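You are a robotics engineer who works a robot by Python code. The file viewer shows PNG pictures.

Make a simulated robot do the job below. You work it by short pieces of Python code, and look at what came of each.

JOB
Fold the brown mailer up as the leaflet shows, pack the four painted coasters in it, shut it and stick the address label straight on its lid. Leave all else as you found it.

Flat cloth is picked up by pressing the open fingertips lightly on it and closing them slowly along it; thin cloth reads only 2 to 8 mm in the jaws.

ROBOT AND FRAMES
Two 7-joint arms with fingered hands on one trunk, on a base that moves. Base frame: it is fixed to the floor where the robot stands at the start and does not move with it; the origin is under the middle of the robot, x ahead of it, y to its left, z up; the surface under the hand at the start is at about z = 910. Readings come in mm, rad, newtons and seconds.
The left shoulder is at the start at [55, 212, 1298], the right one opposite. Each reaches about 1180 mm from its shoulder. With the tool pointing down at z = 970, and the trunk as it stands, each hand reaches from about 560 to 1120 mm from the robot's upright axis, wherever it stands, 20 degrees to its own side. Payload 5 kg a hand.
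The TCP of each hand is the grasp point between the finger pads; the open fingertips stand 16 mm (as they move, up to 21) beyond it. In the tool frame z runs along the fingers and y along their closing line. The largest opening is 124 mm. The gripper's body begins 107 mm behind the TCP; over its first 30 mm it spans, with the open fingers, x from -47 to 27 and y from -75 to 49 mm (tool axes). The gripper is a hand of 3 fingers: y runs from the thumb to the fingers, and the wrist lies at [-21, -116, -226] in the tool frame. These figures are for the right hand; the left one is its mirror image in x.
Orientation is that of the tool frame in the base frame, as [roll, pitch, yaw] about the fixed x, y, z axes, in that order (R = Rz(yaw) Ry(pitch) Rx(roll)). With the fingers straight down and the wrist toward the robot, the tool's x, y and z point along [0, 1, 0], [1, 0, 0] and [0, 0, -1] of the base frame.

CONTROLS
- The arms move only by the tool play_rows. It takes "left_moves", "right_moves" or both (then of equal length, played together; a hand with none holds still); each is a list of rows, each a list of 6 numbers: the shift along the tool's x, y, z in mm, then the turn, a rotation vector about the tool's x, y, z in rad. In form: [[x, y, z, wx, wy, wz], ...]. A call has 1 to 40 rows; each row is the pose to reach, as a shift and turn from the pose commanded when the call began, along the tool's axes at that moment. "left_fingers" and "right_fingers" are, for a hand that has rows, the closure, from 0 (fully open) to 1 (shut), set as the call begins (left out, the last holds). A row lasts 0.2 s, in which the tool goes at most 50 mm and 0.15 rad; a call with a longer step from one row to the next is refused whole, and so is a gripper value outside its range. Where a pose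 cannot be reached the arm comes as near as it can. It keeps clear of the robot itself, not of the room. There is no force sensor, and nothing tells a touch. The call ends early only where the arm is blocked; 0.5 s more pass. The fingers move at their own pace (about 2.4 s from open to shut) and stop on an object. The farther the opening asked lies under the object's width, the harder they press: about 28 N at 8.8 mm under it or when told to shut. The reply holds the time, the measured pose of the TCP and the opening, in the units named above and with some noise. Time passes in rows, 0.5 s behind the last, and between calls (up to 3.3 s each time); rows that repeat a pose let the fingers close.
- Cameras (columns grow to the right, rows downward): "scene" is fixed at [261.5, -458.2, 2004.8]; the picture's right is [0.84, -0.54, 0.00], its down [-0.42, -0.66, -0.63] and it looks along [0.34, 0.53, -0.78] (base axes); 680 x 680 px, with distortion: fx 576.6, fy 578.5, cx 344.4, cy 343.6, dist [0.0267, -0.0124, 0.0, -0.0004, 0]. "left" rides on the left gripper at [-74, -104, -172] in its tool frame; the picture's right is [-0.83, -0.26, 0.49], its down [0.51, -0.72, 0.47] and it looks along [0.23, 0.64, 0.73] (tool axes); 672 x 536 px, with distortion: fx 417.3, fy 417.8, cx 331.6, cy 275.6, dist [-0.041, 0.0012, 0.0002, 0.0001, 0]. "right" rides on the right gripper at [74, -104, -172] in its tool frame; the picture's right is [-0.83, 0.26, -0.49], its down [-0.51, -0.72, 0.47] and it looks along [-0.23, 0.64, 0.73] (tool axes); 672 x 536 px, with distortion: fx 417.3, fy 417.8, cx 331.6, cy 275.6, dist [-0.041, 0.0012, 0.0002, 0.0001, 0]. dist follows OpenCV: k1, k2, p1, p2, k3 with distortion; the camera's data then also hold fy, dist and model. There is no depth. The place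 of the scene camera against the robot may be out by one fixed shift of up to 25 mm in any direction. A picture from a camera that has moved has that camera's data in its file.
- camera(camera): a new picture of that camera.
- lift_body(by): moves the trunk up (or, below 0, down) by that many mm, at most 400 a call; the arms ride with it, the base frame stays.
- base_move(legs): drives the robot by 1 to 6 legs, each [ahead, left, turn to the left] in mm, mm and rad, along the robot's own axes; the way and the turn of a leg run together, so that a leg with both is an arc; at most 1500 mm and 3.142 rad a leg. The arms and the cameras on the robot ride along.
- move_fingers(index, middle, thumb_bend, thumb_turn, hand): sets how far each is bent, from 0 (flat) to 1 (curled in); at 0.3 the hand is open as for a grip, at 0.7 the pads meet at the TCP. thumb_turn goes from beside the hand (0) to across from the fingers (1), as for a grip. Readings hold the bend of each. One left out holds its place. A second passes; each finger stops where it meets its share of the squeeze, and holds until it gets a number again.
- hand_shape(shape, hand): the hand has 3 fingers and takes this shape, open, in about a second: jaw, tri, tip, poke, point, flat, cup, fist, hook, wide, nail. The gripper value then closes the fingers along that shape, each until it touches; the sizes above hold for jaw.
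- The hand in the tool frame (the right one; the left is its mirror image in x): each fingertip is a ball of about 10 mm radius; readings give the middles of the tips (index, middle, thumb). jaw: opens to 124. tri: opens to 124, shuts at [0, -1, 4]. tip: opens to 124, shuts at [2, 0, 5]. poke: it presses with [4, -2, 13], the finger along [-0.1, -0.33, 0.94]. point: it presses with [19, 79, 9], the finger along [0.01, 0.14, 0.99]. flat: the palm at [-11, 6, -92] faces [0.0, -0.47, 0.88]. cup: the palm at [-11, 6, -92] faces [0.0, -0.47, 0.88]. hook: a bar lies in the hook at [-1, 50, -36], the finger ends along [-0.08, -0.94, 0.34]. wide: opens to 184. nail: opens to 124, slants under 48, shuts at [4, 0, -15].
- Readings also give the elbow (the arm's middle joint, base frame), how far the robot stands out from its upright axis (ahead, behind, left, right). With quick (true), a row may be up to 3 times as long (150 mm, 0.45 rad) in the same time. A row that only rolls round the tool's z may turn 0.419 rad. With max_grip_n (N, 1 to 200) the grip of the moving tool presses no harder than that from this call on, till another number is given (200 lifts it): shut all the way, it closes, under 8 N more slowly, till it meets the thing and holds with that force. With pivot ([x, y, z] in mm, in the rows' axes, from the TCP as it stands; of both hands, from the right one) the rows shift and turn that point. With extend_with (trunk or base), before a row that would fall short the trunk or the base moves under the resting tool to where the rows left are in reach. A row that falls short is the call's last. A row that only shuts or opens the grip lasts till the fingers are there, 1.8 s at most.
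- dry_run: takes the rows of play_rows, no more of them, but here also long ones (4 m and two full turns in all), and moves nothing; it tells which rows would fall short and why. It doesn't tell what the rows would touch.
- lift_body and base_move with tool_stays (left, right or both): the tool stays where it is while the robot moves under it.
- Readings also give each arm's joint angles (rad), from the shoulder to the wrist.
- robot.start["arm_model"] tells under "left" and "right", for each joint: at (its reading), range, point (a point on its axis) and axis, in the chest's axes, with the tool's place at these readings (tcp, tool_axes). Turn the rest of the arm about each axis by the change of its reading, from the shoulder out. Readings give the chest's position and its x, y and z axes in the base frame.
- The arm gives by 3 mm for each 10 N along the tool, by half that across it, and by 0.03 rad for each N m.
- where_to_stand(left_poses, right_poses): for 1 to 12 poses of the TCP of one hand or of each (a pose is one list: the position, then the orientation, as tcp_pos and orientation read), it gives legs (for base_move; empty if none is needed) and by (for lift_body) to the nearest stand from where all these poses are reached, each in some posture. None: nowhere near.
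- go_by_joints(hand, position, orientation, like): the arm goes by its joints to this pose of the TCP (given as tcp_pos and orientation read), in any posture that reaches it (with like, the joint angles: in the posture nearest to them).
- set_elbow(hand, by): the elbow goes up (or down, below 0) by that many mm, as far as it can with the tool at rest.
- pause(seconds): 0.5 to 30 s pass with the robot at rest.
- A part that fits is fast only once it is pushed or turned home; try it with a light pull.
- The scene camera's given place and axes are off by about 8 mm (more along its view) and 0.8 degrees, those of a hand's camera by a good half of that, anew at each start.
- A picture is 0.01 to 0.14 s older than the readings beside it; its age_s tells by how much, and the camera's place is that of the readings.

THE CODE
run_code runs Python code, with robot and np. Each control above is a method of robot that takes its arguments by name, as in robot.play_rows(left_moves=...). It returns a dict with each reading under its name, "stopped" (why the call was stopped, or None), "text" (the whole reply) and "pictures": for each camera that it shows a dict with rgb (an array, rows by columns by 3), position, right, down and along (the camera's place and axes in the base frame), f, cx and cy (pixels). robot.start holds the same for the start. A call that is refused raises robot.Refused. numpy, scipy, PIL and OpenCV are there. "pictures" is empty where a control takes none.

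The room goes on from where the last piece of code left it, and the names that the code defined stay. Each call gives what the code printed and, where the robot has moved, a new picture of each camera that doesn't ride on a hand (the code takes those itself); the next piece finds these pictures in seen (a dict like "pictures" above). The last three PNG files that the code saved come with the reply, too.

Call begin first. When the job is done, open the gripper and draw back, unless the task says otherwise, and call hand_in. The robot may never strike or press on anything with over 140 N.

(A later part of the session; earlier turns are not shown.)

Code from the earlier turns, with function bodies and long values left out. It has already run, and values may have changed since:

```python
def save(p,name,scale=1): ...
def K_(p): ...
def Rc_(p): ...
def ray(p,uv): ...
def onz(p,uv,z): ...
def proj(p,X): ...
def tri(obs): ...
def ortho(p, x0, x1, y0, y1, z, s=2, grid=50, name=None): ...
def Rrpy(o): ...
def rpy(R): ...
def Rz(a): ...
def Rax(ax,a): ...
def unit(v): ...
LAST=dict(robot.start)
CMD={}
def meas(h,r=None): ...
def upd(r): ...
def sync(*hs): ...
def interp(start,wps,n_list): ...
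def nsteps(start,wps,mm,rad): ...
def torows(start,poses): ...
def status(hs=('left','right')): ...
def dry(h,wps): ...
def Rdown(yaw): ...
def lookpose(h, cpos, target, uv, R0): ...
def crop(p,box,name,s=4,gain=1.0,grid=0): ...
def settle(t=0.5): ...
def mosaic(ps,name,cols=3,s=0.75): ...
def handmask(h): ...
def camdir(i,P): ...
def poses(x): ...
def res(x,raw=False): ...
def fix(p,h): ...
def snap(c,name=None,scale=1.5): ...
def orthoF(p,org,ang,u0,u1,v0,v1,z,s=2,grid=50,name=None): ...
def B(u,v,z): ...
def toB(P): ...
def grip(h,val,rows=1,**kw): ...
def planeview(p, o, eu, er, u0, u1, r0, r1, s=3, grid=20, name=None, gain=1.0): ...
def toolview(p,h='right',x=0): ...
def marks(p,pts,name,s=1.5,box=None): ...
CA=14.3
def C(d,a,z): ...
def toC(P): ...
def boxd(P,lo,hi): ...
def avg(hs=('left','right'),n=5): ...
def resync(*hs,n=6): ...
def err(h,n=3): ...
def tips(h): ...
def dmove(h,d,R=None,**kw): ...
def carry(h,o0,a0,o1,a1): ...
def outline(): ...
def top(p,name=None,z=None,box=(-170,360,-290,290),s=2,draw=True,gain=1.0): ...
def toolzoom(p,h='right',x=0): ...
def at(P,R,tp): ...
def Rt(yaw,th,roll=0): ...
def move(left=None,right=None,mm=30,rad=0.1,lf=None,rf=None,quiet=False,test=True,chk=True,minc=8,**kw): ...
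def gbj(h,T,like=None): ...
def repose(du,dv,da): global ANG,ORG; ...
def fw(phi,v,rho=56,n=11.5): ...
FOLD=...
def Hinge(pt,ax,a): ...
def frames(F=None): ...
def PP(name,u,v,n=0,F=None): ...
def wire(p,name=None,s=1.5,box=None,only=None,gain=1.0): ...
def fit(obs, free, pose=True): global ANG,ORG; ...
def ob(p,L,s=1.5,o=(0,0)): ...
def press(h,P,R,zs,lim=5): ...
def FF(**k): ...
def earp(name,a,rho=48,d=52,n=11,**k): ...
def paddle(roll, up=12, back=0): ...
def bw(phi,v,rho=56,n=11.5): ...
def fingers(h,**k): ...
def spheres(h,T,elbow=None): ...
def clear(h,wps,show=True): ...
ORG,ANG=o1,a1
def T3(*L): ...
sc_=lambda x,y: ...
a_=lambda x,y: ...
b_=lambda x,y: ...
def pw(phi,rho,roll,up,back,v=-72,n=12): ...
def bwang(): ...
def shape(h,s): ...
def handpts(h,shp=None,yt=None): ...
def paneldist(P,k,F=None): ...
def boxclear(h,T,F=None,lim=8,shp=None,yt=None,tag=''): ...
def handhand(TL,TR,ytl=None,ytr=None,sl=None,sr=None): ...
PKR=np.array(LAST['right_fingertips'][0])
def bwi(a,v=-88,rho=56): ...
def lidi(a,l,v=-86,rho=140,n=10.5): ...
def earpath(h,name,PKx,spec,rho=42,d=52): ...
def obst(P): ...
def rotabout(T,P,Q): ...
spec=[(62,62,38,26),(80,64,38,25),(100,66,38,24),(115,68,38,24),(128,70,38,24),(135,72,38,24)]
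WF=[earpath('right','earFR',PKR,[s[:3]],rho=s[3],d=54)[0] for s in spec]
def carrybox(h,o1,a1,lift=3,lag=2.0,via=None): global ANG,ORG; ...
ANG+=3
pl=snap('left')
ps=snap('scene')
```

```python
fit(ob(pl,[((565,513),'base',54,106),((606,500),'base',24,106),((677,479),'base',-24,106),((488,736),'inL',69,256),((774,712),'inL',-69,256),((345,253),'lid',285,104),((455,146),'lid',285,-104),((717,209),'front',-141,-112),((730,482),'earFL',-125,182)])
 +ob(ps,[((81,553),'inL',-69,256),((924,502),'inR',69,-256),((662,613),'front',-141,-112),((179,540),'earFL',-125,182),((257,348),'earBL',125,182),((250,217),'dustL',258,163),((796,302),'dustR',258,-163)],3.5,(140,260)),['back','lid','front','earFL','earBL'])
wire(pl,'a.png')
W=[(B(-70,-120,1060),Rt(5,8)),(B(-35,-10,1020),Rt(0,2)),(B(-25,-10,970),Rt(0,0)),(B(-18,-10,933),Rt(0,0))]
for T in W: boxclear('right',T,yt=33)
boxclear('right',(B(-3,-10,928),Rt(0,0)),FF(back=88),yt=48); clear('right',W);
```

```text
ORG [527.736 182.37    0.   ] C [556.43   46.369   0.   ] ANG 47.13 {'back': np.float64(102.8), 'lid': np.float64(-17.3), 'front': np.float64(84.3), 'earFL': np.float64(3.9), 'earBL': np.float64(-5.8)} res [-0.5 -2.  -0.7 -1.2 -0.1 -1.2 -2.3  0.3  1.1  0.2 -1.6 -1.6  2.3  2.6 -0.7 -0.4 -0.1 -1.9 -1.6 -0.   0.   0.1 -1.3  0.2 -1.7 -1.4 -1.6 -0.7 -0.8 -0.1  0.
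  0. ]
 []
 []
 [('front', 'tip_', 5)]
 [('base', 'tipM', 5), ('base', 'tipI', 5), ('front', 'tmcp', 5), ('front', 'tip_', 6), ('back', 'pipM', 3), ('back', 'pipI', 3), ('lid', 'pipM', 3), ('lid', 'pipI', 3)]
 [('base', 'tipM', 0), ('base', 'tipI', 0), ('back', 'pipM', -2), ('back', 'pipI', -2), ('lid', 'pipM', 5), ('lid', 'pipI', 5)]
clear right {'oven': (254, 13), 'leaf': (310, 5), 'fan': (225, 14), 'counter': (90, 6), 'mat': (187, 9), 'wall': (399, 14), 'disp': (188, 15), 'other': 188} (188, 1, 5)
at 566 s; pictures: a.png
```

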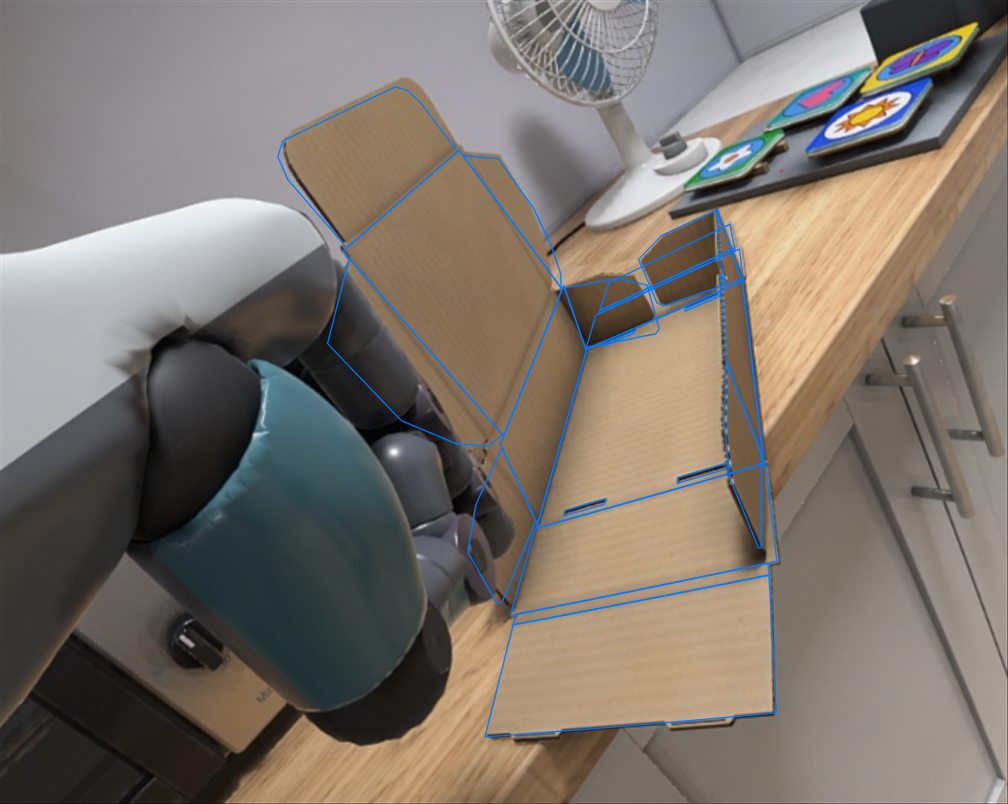

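```python
_H=Hinge
def Hinge(pt,ax,a): return _H((pt[0],pt[1],-1.35),ax,a)
FOLD.update(back=92,lid=0,earBL=0,earFL=2)
grip('right',0.5,rows=5)
W=[(B(-70,-120,1060),Rt(5,8)),(B(-25,-10,1020),Rt(0,2)),(B(-13,-10,985),Rt(0,0)),(B(-12,-10,950),Rt(0,0)),(B(-6,-10,934),Rt(0,0))]
for T in W: boxclear('right',T)
move(right=W[:2]); move(right=W[2:],mm=8)
press('right',B(-5,-10,0),Rt(0,0),[927,923],lim=7)
PK=np.array(LAST['left_fingertips'][0]); print(PK)
FOLD['back']=90
specF=[(-22,-40,38,32),(0,-40,38,30),(20,-45,38,28),(40,-50,38,27),(60,-56,38,26),(80,-62,38,25),(100,-66,38,24),(115,-68,38,24),(128,-70,38,24),(135,-72,38,24)]
WF=[earpath('left','earFL',PK,[s[:3]],rho=s[3],d=54)[0] for s in specF]; clear('left',WF)
wire(snap('right'),'a.png');
```

```text
grip 0.5 [[7.9, 40.7, 5.0], [-15.2, 40.5, 5.0], [0.0, -41.6, 4.7]] [0.51, 0.5, 0.5, 1.0] 61.9 None
 []
 []
 [('lid', 'pipM', 2), ('lid', 'pipI', 2)]
 [('front', 'tip_', 6), ('back', 'pipM', 7), ('back', 'pipI', 7), ('lid', 'pipM', 3), ('lid', 'pipI', 3)]
 [('base', 'tipM', 6), ('base', 'tipI', 6), ('back', 'pipM', -3), ('back', 'pipI', -3), ('lid', 'pipM', -2), ('lid', 'pipI', -2)]
 right pos [ 521.4  155.7 1021.6] err [ 3.3 -1.5  1.6] rot [-0.003  0.003 -0.001] w 62.3 elb [388.7, -375.9, 1331.8] q [ 2.07  0.76 -1.84  1.93  1.06 -0.89  0.92]
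 right pos [532.8 169.  933.3] err [ 1.8 -2.2 -0.7] rot [ 0.     0.003 -0.003] w 62.3 elb [400.7, -348.9, 1289.2] q [ 1.96  0.7  -1.87  1.83  0.97 -0.82  0.95]
927 [ 0.6 -2.2  2.5] [ 0.004 -0.001 -0.003] [[9.3, 40.6, 4.7], [-15.6, 40.4, 5.2], [-0.4, -41.8, 3.8]]
923 [ 1.1 -1.3  5.5] [ 0.004 -0.001 -0.   ] [[7.4, 41.5, 5.0], [-14.5, 40.0, 5.8], [0.0, -42.6, 2.6]]
[-3.9  0.9  4.2]
(-22, (79, 'mcpI', 'cam')) []
(0, (84, 'mcpI', 'cam')) [('earFL', 'dipI', -4), ('earFL', 'tipI', 0)]
(20, (88, 'mcpI', 'cam')) [('earFL', 'dipI', -5), ('earFL', 'tipI', 0)]
(40, (88, 'mcpI', 'cam')) [('earFL', 'dipI', -6), ('earFL', 'tipI', 0)]
(60, (85, 'mcpI', 'cam')) [('earFL', 'dipI', -6), ('earFL', 'tipI', 0)]
(80, (80, 'mcpI', 'cam')) [('earFL', 'dipI', -6), ('earFL', 'tipI', 0)]
(100, (71, 'mcpI', 'cam')) [('earFL', 'dipI', -5), ('earFL', 'tipI', 0)]
(115, (62, 'mcpI', 'cam')) [('earFL', 'dipI', -5), ('earFL', 'tipI', 0)]
(128, (54, 'mcpI', 'cam')) [('earFL', 'dipI', -4), ('earFL', 'tipI', 0)]
(135, (50, 'mcpI', 'cam')) [('earFL', 'dipI', -4), ('earFL', 'tip_', -1)]
clear left {'oven': (195, 5), 'leaf': (309, 5), 'fan': (486, 5), 'counter': (61, 6), 'mat': (357, 5), 'wall': (540, 13), 'disp': (578, 13), 'other': 57} (57, 5, 1)
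at 578 s; pictures: scene, a.png
```

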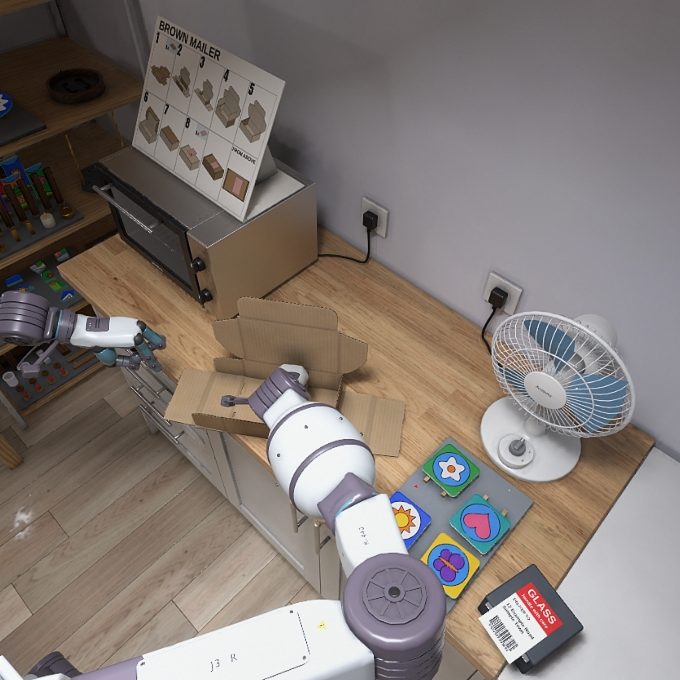

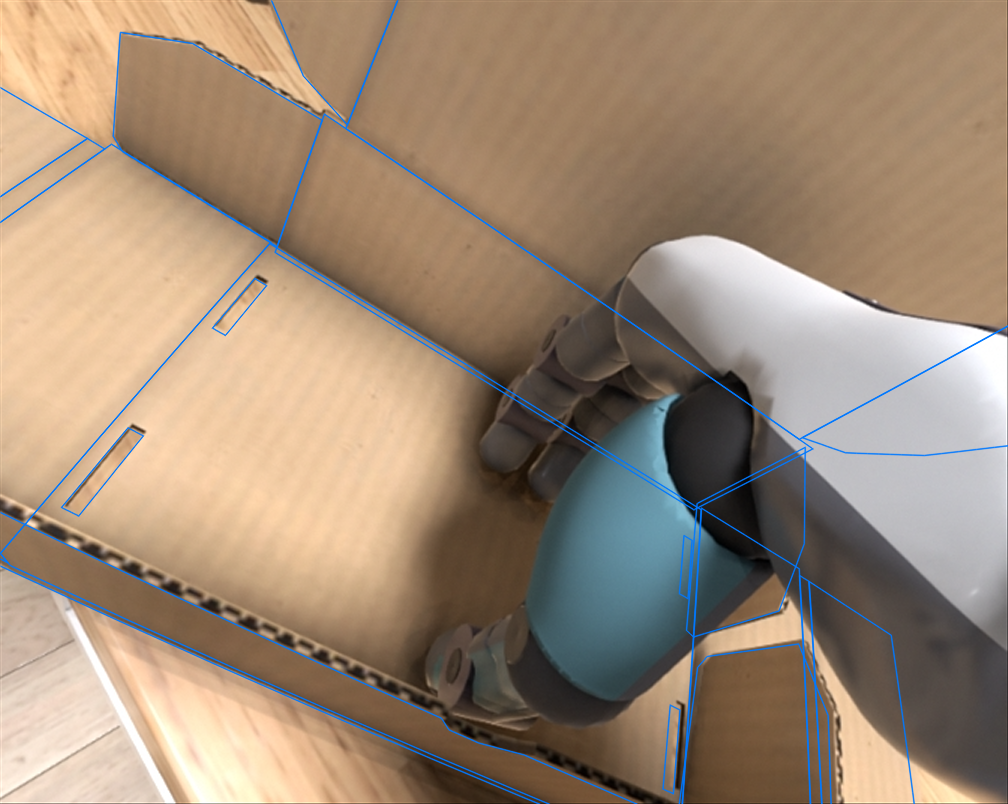

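```python
import inspect
status()
print(FOLD, ORG, ANG)
for w in WF: print(np.round(toB(w[:3,3]) if hasattr(w,'shape') and w.shape==(4,4) else toB(w[0]),1))
p=snap('scene'); wire(p,'s.png',2,None) if False else save(p['rgb'],'s.png') if False else None
```

```text
left pos [ 323.9  349.7 1038. ] err [-1.7 -0.3 -0.1] rot [-0.001 -0.002 -0.001] w 0.0 elb [-244.2, 654.0, 1235.7] q [ 1.45  1.35 -1.28  2.27  1.   -0.43  0.4 ]
right pos [532.8 170.6 928.5] err [ 1.1 -1.3  5.5] rot [ 0.007 -0.002 -0.   ] w 61.7 elb [400.0, -349.8, 1280.1] q [ 1.95  0.69 -1.87  1.82  0.95 -0.82  0.95]
{'front': np.float64(84.26635338012612), 'back': 90, 'lid': 0, 'tuck': 0, 'dustL': 0, 'dustR': 0, 'earFL': 2, 'earFR': 90, 'earBL': 0, 'earBR': 91, 'sideL': 0, 'sideR': 0, 'brL': 0, 'brR': 0, 'inL': 0, 'inR': 0} [527.736 182.37    0.   ] 47.126441206722
[-108.1  162.8  943.1]
[-88.6 171.1 943.1]
[-68.9 171.8 943. ]
[-50.2 165.9 943.8]
[-34.5 154.  944.4]
[-23.7 137.6 944.4]
[-19.2 118.7 943.8]
[-20.4 104.3 943.7]
[-24.4  92.4 943.3]
[-27.5  86.4 942.9]
at 578 s; pictures: none, as the robot has not moved
```

```python
p=snap('scene'); wire(p,'s.png',1.5)
p=snap('left'); wire(p,'l.png',1.5)
```

```text
at 578 s; pictures: s.png, l.png
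```

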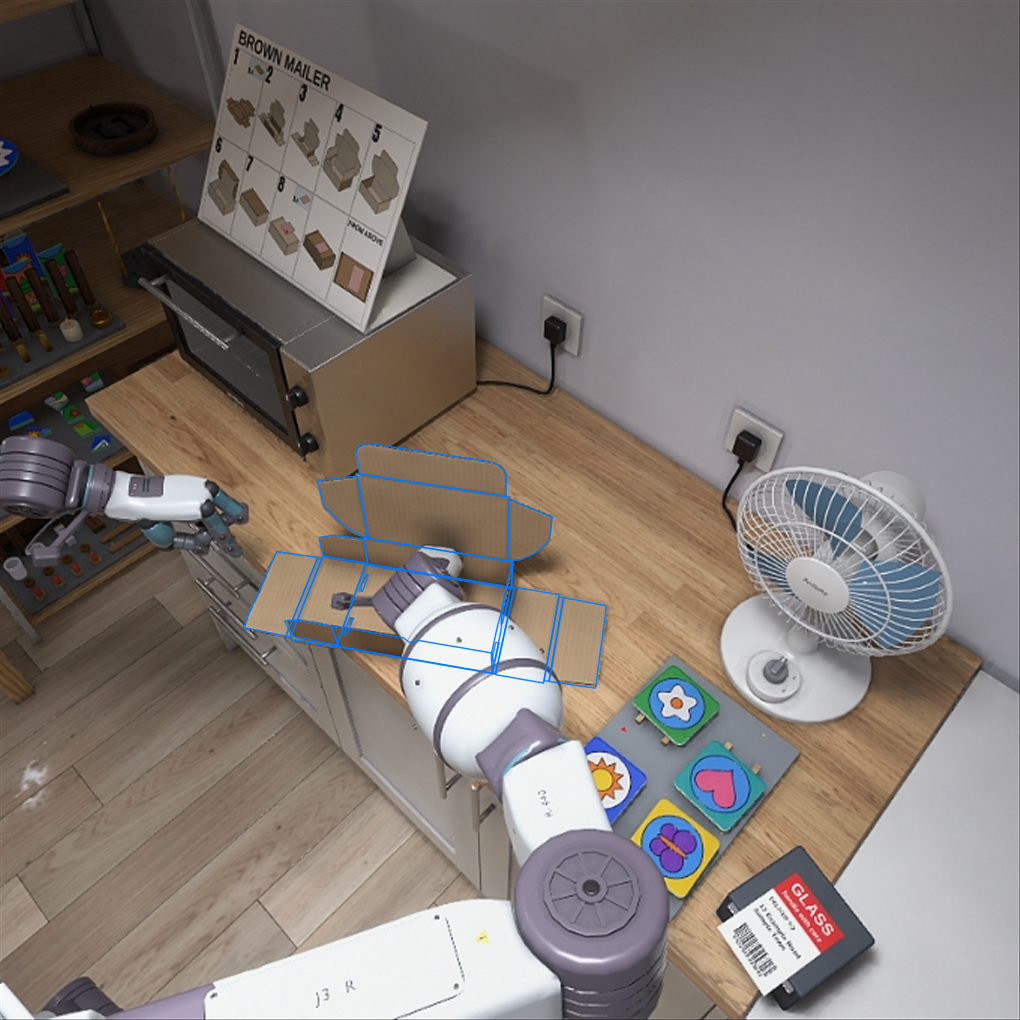

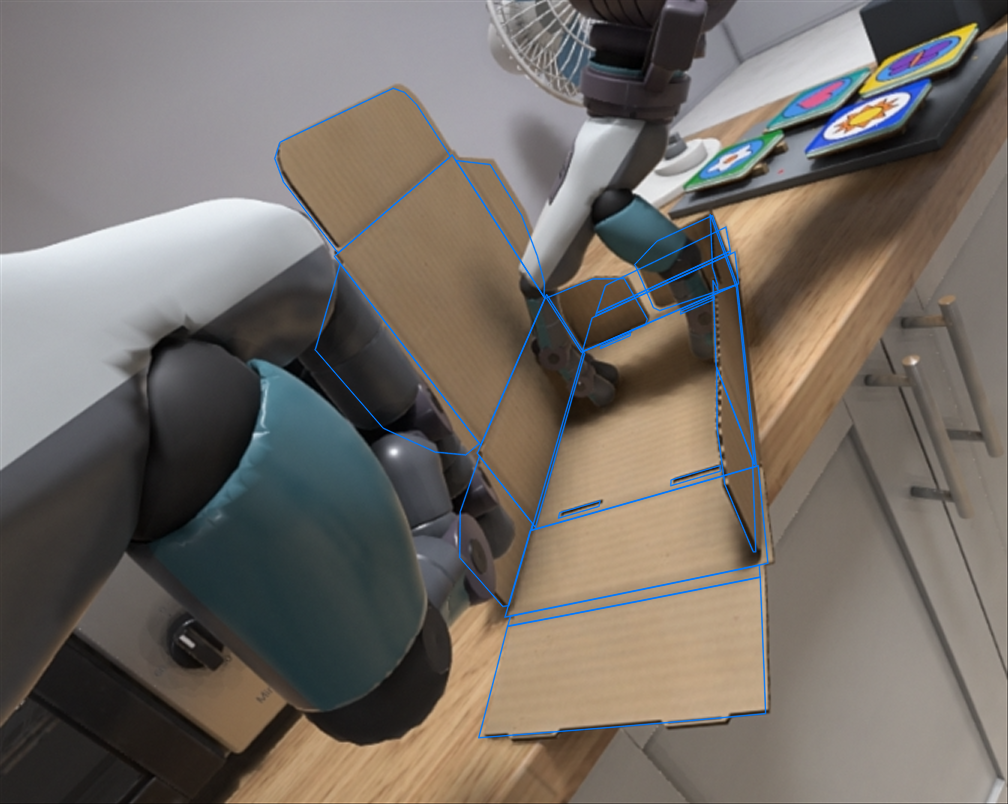

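```python
T0=(WF[0][0]+[0,0,70],WF[0][1])
move(left=[T0],mm=25)
move(left=[WF[0]],mm=10)
p=snap('left'); wire(p,'l0.png',1.5)
move(left=WF[1:5],mm=4)
p=snap('left'); wire(p,'l1.png',1.5)
p=snap('scene'); wire(p,'s.png',3,(140,280,440,480))
```

```text
left pos [ 332.3  214.1 1013.7] err [-2.6  0.2  0.6] rot [ 0.002 -0.002  0.002] w 0.0 elb [-133.4, 566.2, 1026.2] q [ 0.96  0.86 -1.08  2.51 -0.26 -1.28  1.2 ]
 left pos [331.2 214.4 941.8] err [-3.7  0.5 -1.3] rot [ 0.002 -0.002  0.002] w 0.0 elb [-164.8, 555.3, 1002.1] q [ 0.85  0.86 -1.13  2.41 -0.43 -1.17  1.27]
 left pos [387.4 263.9 944.7] err [-4.   2.   0.3] rot [0.002 0.001 0.005] w 0.0 elb [-172.8, 605.2, 1080.1] q [ 1.    1.01 -1.12  2.24 -0.18 -0.66  1.24]
at 587 s; pictures: scene, l0.png, l1.png, s.png
```

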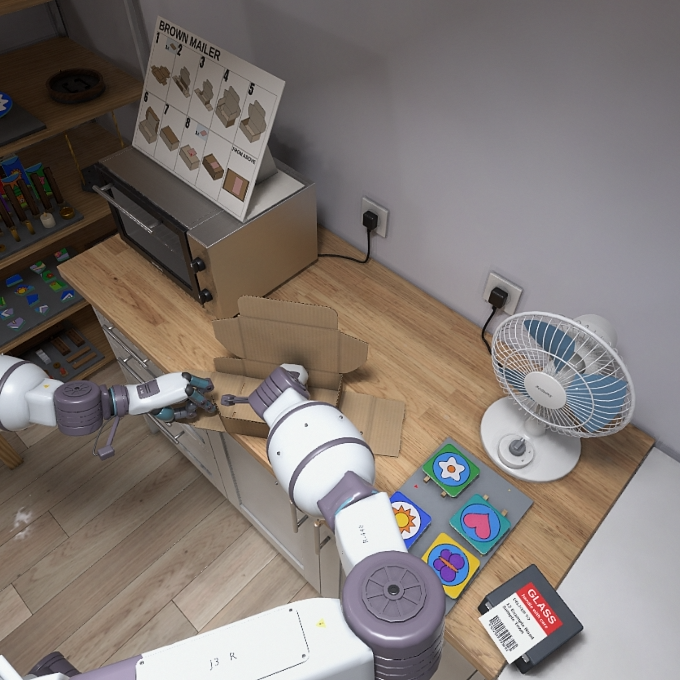

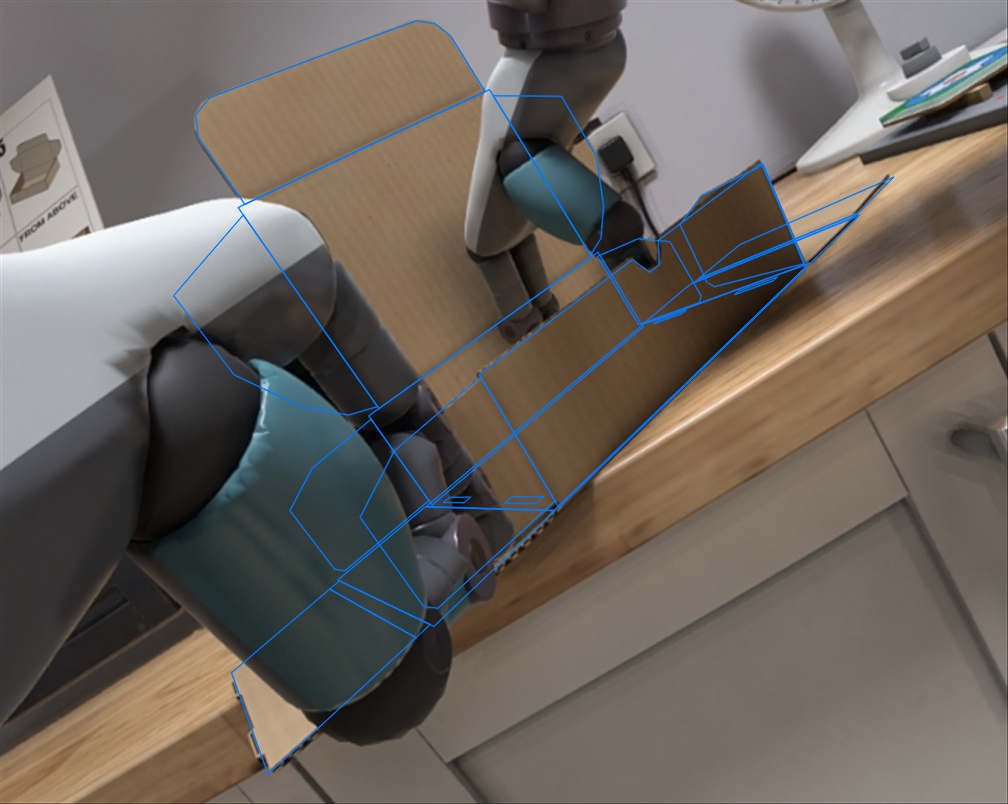

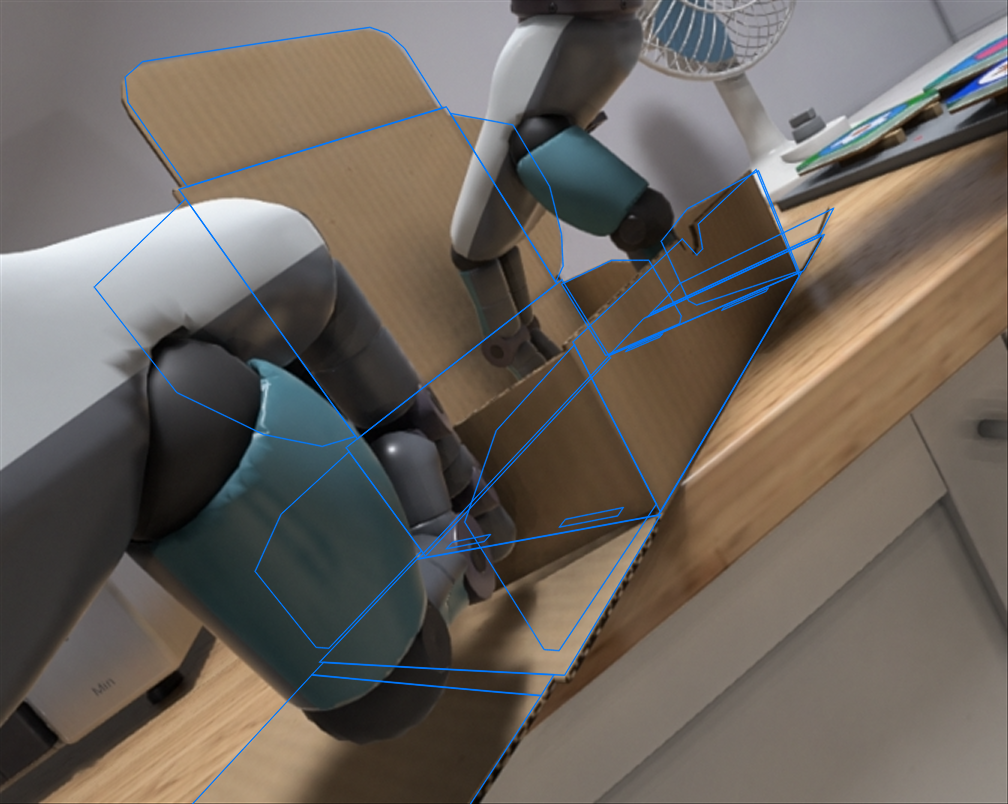

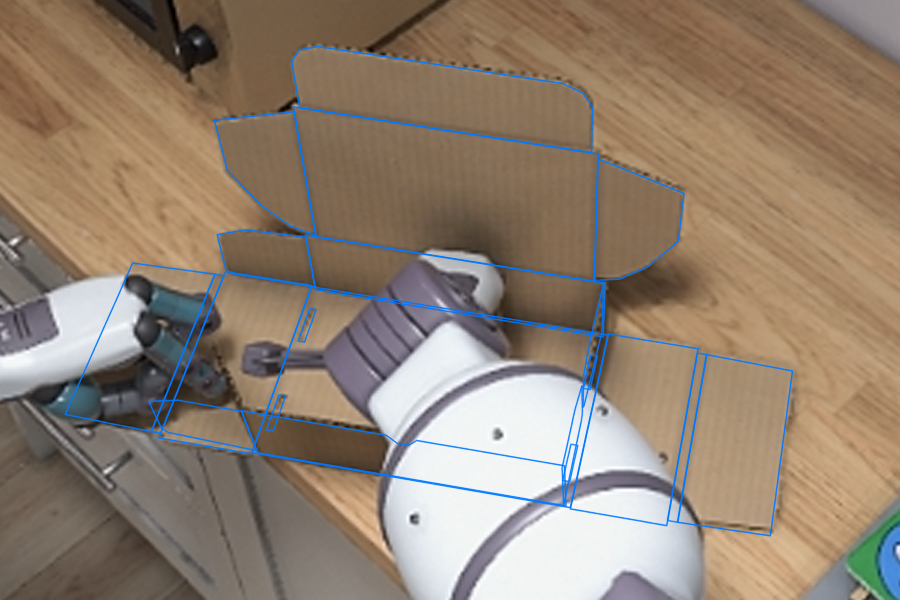

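```python
move(left=WF[5:8],mm=4)
p=snap('left'); wire(p,'l0.png',1.5)
move(left=WF[8:],mm=3)
p=snap('left'); wire(p,'l1.png',1.5)
move(left=WF[8:3:-1],mm=10)
FOLD['earFL']=90
p=snap('scene'); wire(p,'s.png',3,(140,280,440,480))
```

```text
left pos [435.8 239.1 942.9] err [-1.6  0.8 -0.8] rot [0.007 0.003 0.004] w 0.0 elb [-123.6, 607.1, 1098.0] q [ 1.19  0.96 -1.24  2.09  0.02 -0.41  1.09]
 left pos [443.7 221.7 943.1] err [-2.   0.7  0.2] rot [ 0.006 -0.002  0.002] w 0.0 elb [-103.3, 606.6, 1104.6] q [ 1.25  0.94 -1.3   2.05  0.07 -0.34  1.05]
 left pos [387.4 262.  944.3] err [-4.   0.1 -0.1] rot [0.003 0.    0.004] w 0.0 elb [-172.3, 605.4, 1076.4] q [ 0.99  1.01 -1.1   2.24 -0.17 -0.66  1.23]
at 595 s; pictures: scene, l0.png, l1.png, s.png
```

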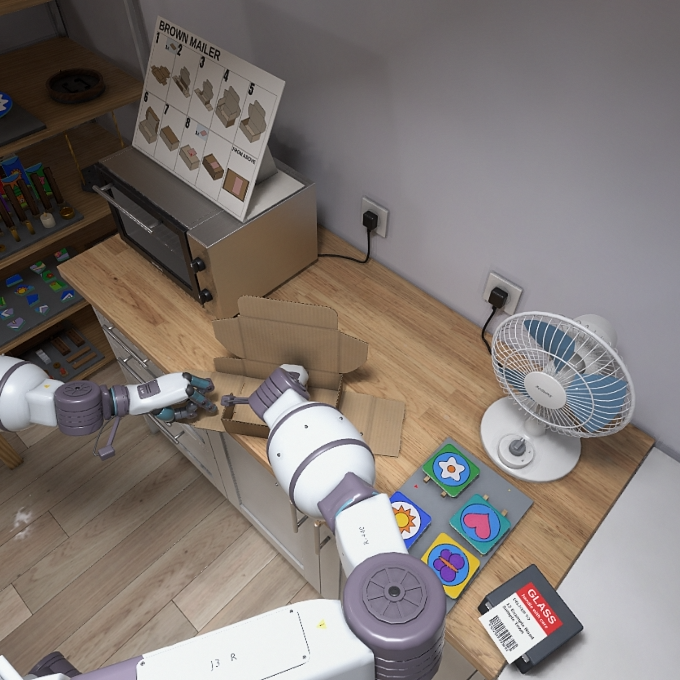

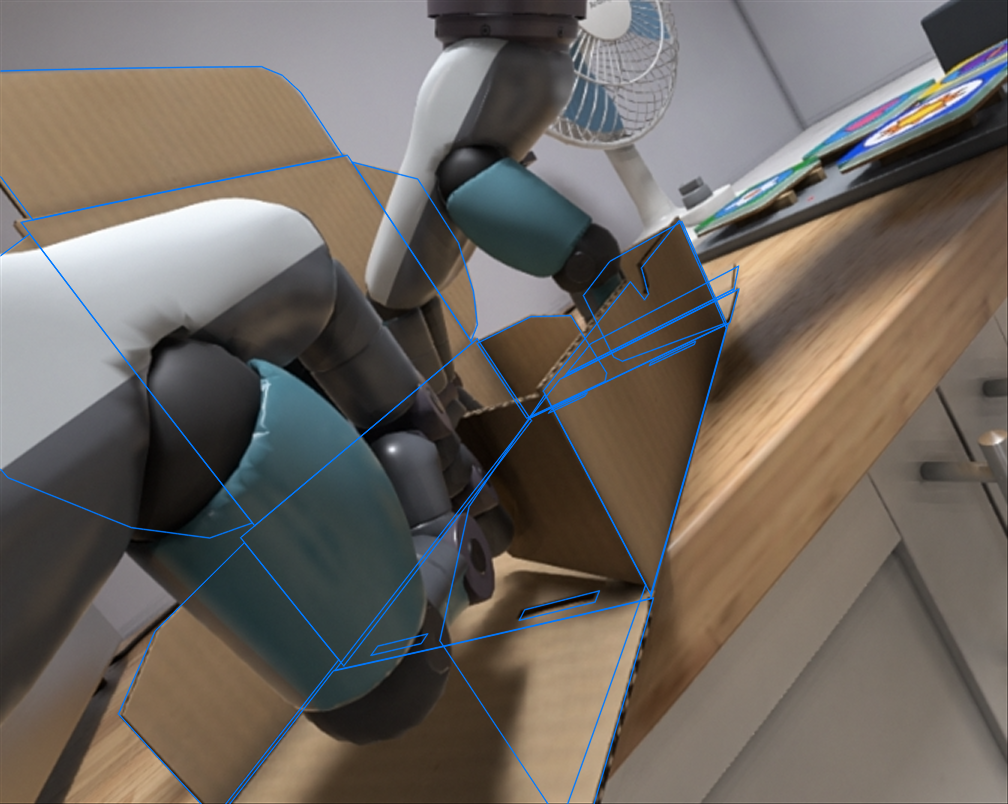

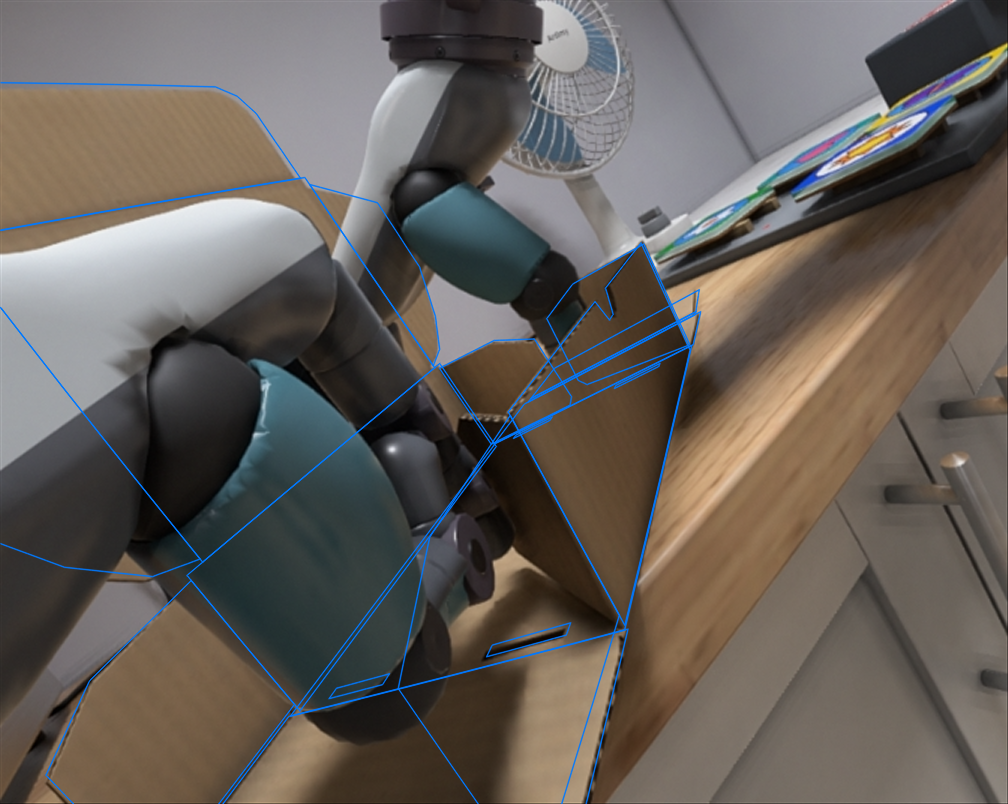

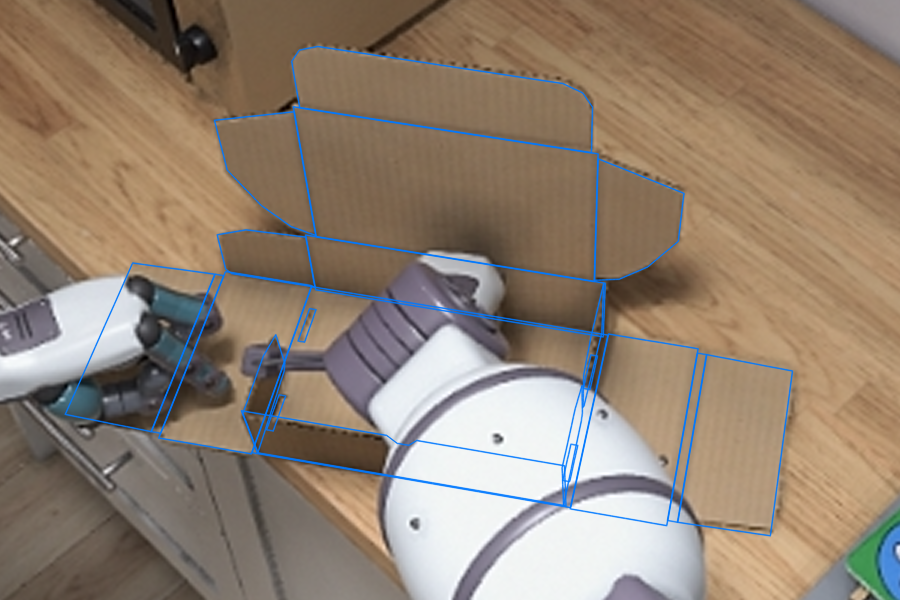

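```python
spec=[(-22,-95,41,38),(0,-95,41,36),(20,-93,41,34),(40,-91,42,32),(60,-89,43,30),(80,-87,44,28),(100,-86,44,26),(115,-85,44,25),(128,-85,44,25),(137,-85,44,25)]
WB=[]
for a,yaw,th,rho in spec:
    WB+=earpath('left','earBL',PK,[(a,yaw,th)],rho=rho,d=55)
    print(toB(WB[-1][0]).round(1))
AP=[(B(-20,200,975),Rt(-75,42)),(B(20,225,990),Rt(-80,40)),(B(70,225,990),Rt(-90,38)),(B(106,205,960),Rt(-95,41))]
for T in AP: boxclear('left',T)
print(clear('left',AP+WB))
print(rpy(CMD['left'][1]), toB(CMD['left'][0]))
dry(left=AP+WB) if False else None
```

```text
(-22, (137, 'dipI', 'pipI')) []
[109.6 161.7 952.2]
(0, (142, 'dipI', 'pipI')) [('earBL', 'dipI', -4), ('earBL', 'tipI', 0)]
[ 89.8 170.1 950.2]
(20, (141, 'dipI', 'pipI')) [('earBL', 'dipI', -5), ('earBL', 'tipI', 0)]
[ 70.2 170.9 948.2]
(40, (136, 'dipI', 'pipI')) [('earBL', 'dipI', -5), ('earBL', 'tipI', 0)]
[ 51.5 165.  946.2]
(60, (127, 'dipI', 'pipI')) [('earBL', 'dipI', -4), ('earBL', 'tipI', 0)]
[ 36.  153.2 944.1]
(80, (113, 'pipM', 'mcpI')) [('earBL', 'dipI', -3), ('earBL', 'tipI', 0)]
[ 25.6 136.8 942. ]
(100, (95, 'pipM', 'proxI')) [('earBL', 'dipI', -2), ('earBL', 'tipI', 0)]
[ 21.5 117.8 940. ]
(115, (80, 'pipM', 'proxI')) [('earFL', 'tip_', 4), ('earBL', 'dipI', -1), ('earBL', 'tipI', 0)]
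[ 22.8 103.2 939. ]
(128, (68, 'pipM', 'proxI')) [('earFL', 'tip_', 3), ('earBL', 'dipI', 0), ('earBL', 'tipI', 0)]
[ 27.1  91.2 939. ]
(137, (60, 'pipM', 'proxI')) [('earBL', 'tipI', 0), ('earBL', 'dipI', 0)]
[ 31.5  83.6 939. ]
 []
 []
 []
 []
clear left {'oven': (29, 4), 'leaf': (177, 5), 'fan': (486, 13), 'counter': (45, 0), 'mat': (396, 5), 'wall': (467, 5), 'disp': (607, 13), 'other': 57} (57, 13, 13)
{'oven': (29, 4), 'leaf': (177, 5), 'fan': (486, 13), 'counter': (45, 0), 'mat': (396, 5), 'wall': (467, 5), 'disp': (607, 13), 'other': 57}
[2.478 0.    1.416] [-34.471 154.002 944.366]
at 595 s; pictures: none, as the robot has not moved
```

```python
move(left=AP,mm=15)
move(left=[WB[0]],mm=8)
p=snap('scene'); wire(p,'s0.png',3,(140,280,440,480))
move(left=WB[1:5],mm=4)
FOLD['earBL']=60
p=snap('left'); wire(p,'l1.png',1.5)
p=snap('scene'); wire(p,'s.png',3,(140,280,440,480))
```

```text
left pos [446.1 400.3 958.7] err [-3.5  0.8 -1.3] rot [ 0.003 -0.003 -0.002] w 0.0 elb [-109.5, 640.0, 1205.7] q [ 1.6   1.06 -1.6   1.58 -0.07  0.62  1.28]
 left pos [482.1 372.2 952.7] err [-1.7 -0.5  0.5] rot [ 0.003 -0.002 -0.001] w 0.0 elb [-74.1, 624.8, 1194.9] q [ 1.6   0.98 -1.6   1.54 -0.08  0.58  1.3 ]
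 left pos [436.8 313.9 944.1] err [-3.2  0.9 -0. ] rot [0.001 0.006 0.001] w 0.0 elb [-120.5, 633.7, 1168.0] q [ 1.44  1.05 -1.49  1.8  -0.01  0.31  1.18]
at 605 s; pictures: scene, s0.png, l1.png, s.png
```

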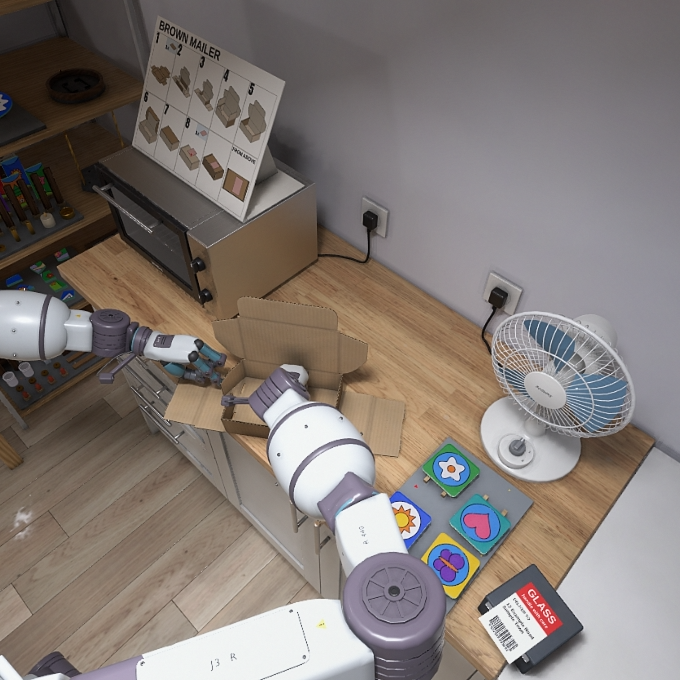

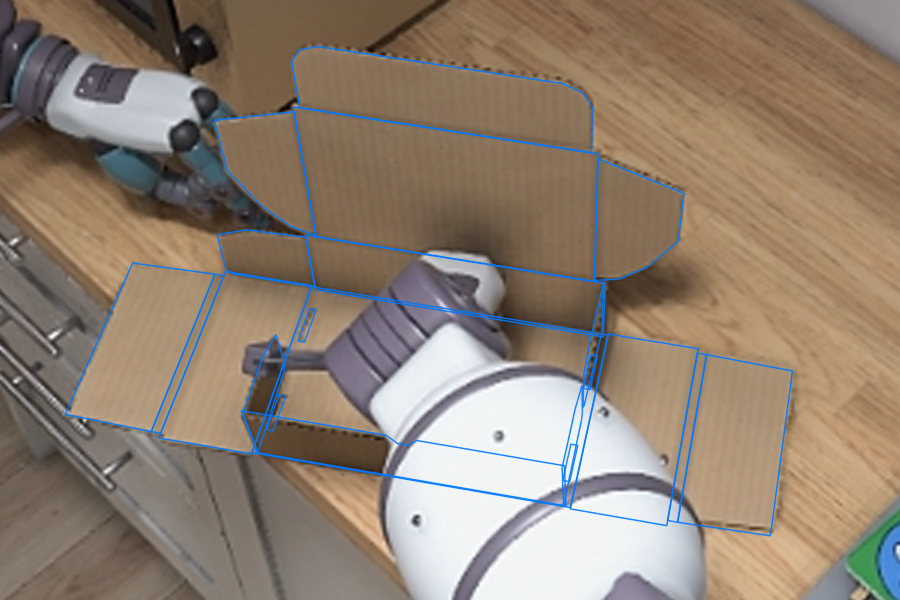

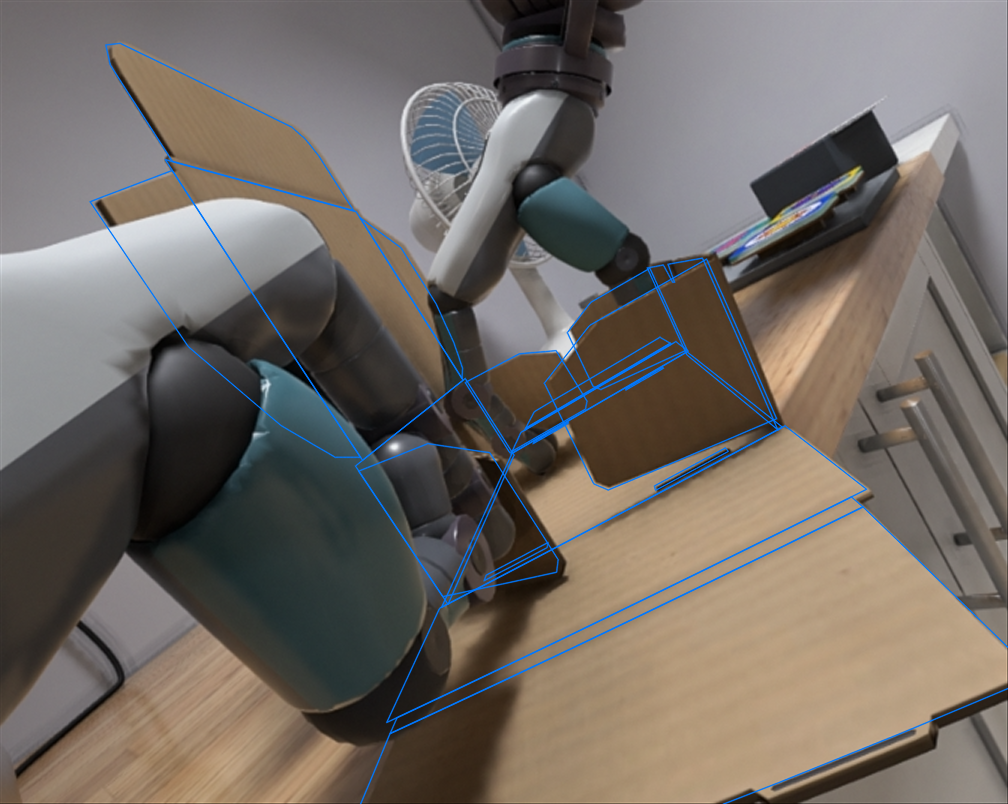

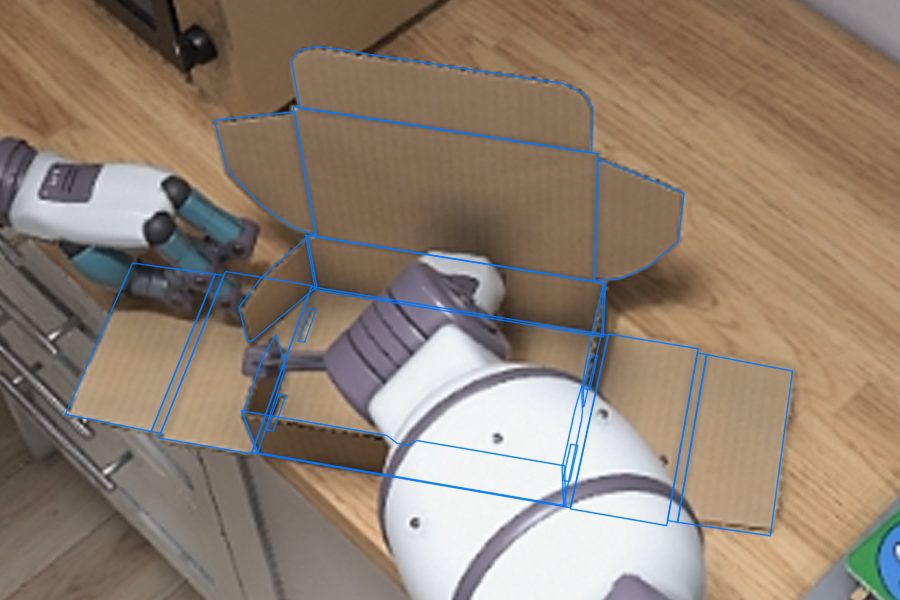

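```python
move(left=WB[5:7],mm=3)
FOLD['earBL']=100
p=snap('left'); wire(p,'l1.png',1.5)
p=snap('scene'); wire(p,'s.png',3,(140,280,440,480))
```

```text
left pos [453.4 279.5 940.1] err [-2.6  1.3  0.1] rot [0.006 0.001 0.004] w 0.0 elb [-109.1, 621.6, 1139.7] q [ 1.36  1.   -1.4   1.83  0.02  0.18  1.12]
at 609 s; pictures: scene, l1.png, s.png
```

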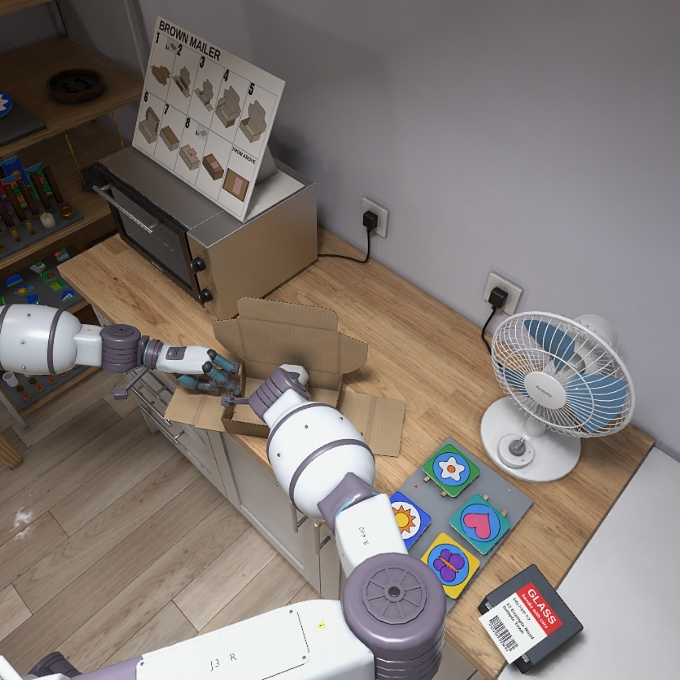

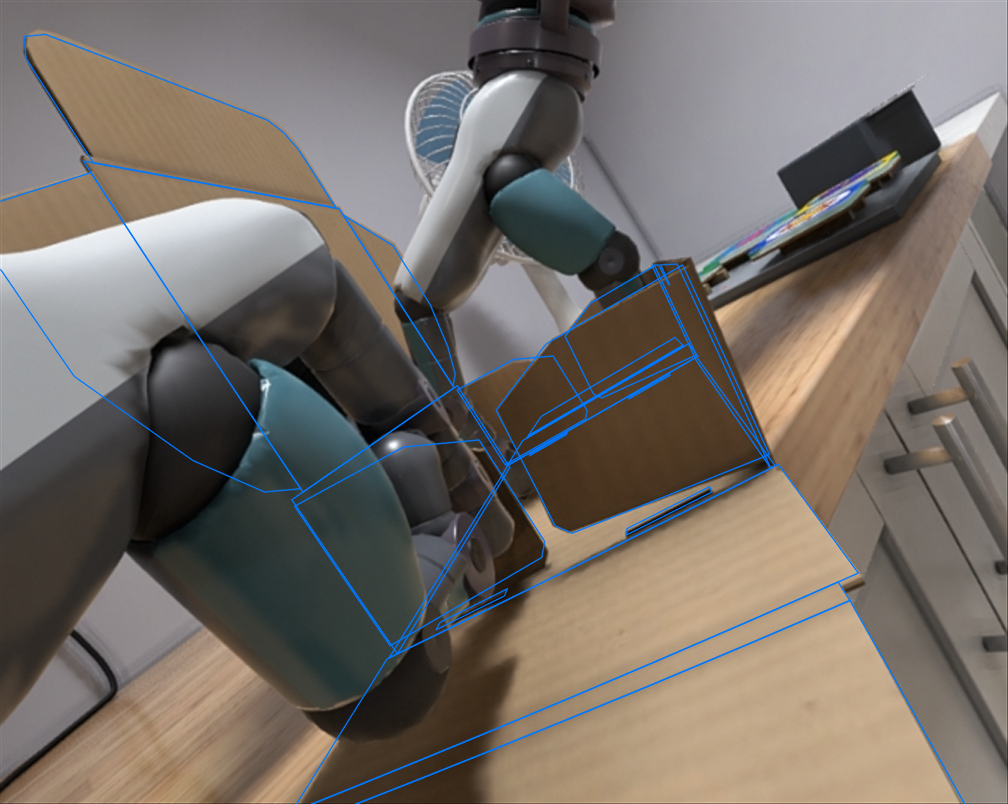

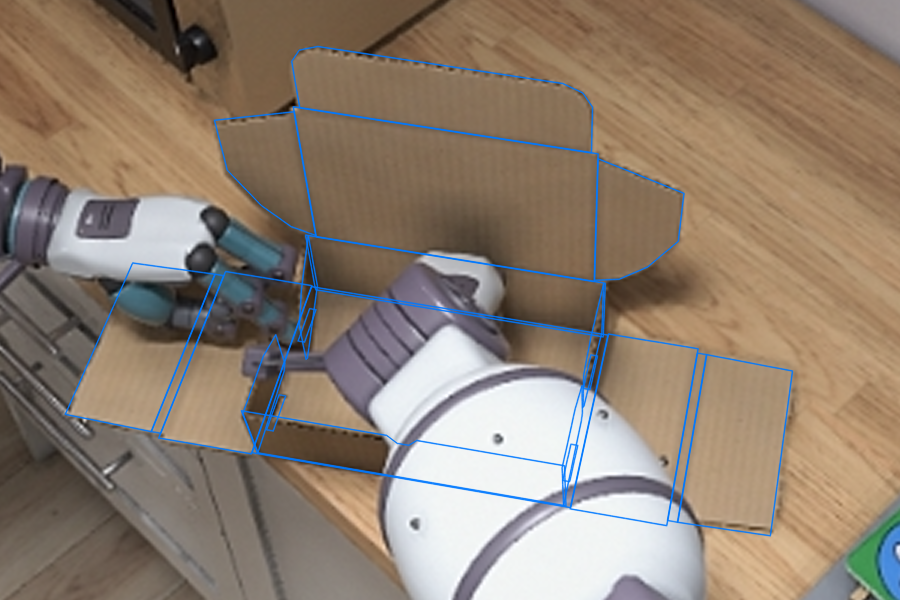

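```python
move(left=WB[7:],mm=3)
p=snap('scene'); wire(p,'s0.png',3,(140,280,440,480))
move(left=WB[8:4:-1]+[(B(20,190,960),Rt(-85,42))],mm=10)
move(left=[(B(10,230,1010),Rt(-80,30))],mm=15)
FOLD['earBL']=90
p=snap('left'); wire(p,'l1.png',1.5); pL=p
p=snap('scene'); wire(p,'s.png',3,(140,280,440,480))
```

```text
left pos [484.8 263.  939.4] err [-3.1  0.6  0.4] rot [0.008 0.001 0.006] w 0.0 elb [-75.0, 612.9, 1131.1] q [ 1.38  0.93 -1.41  1.78  0.02  0.14  1.12]
 left pos [401.6 326.5 958.7] err [-0.5  0.2 -1.3] rot [0.005 0.    0.   ] w 0.0 elb [-167.8, 639.8, 1180.5] q [ 1.4   1.15 -1.45  1.92  0.02  0.21  1.16]
 left pos [ 363.   345.5 1010.2] err [-3.  -0.7  0.2] rot [-0.002 -0.003  0.003] w 0.0 elb [-171.5, 656.3, 1322.7] q [ 2.19  1.2  -2.21  2.09 -0.09  0.03  1.52]
at 617 s; pictures: scene, s0.png, l1.png, s.png
```

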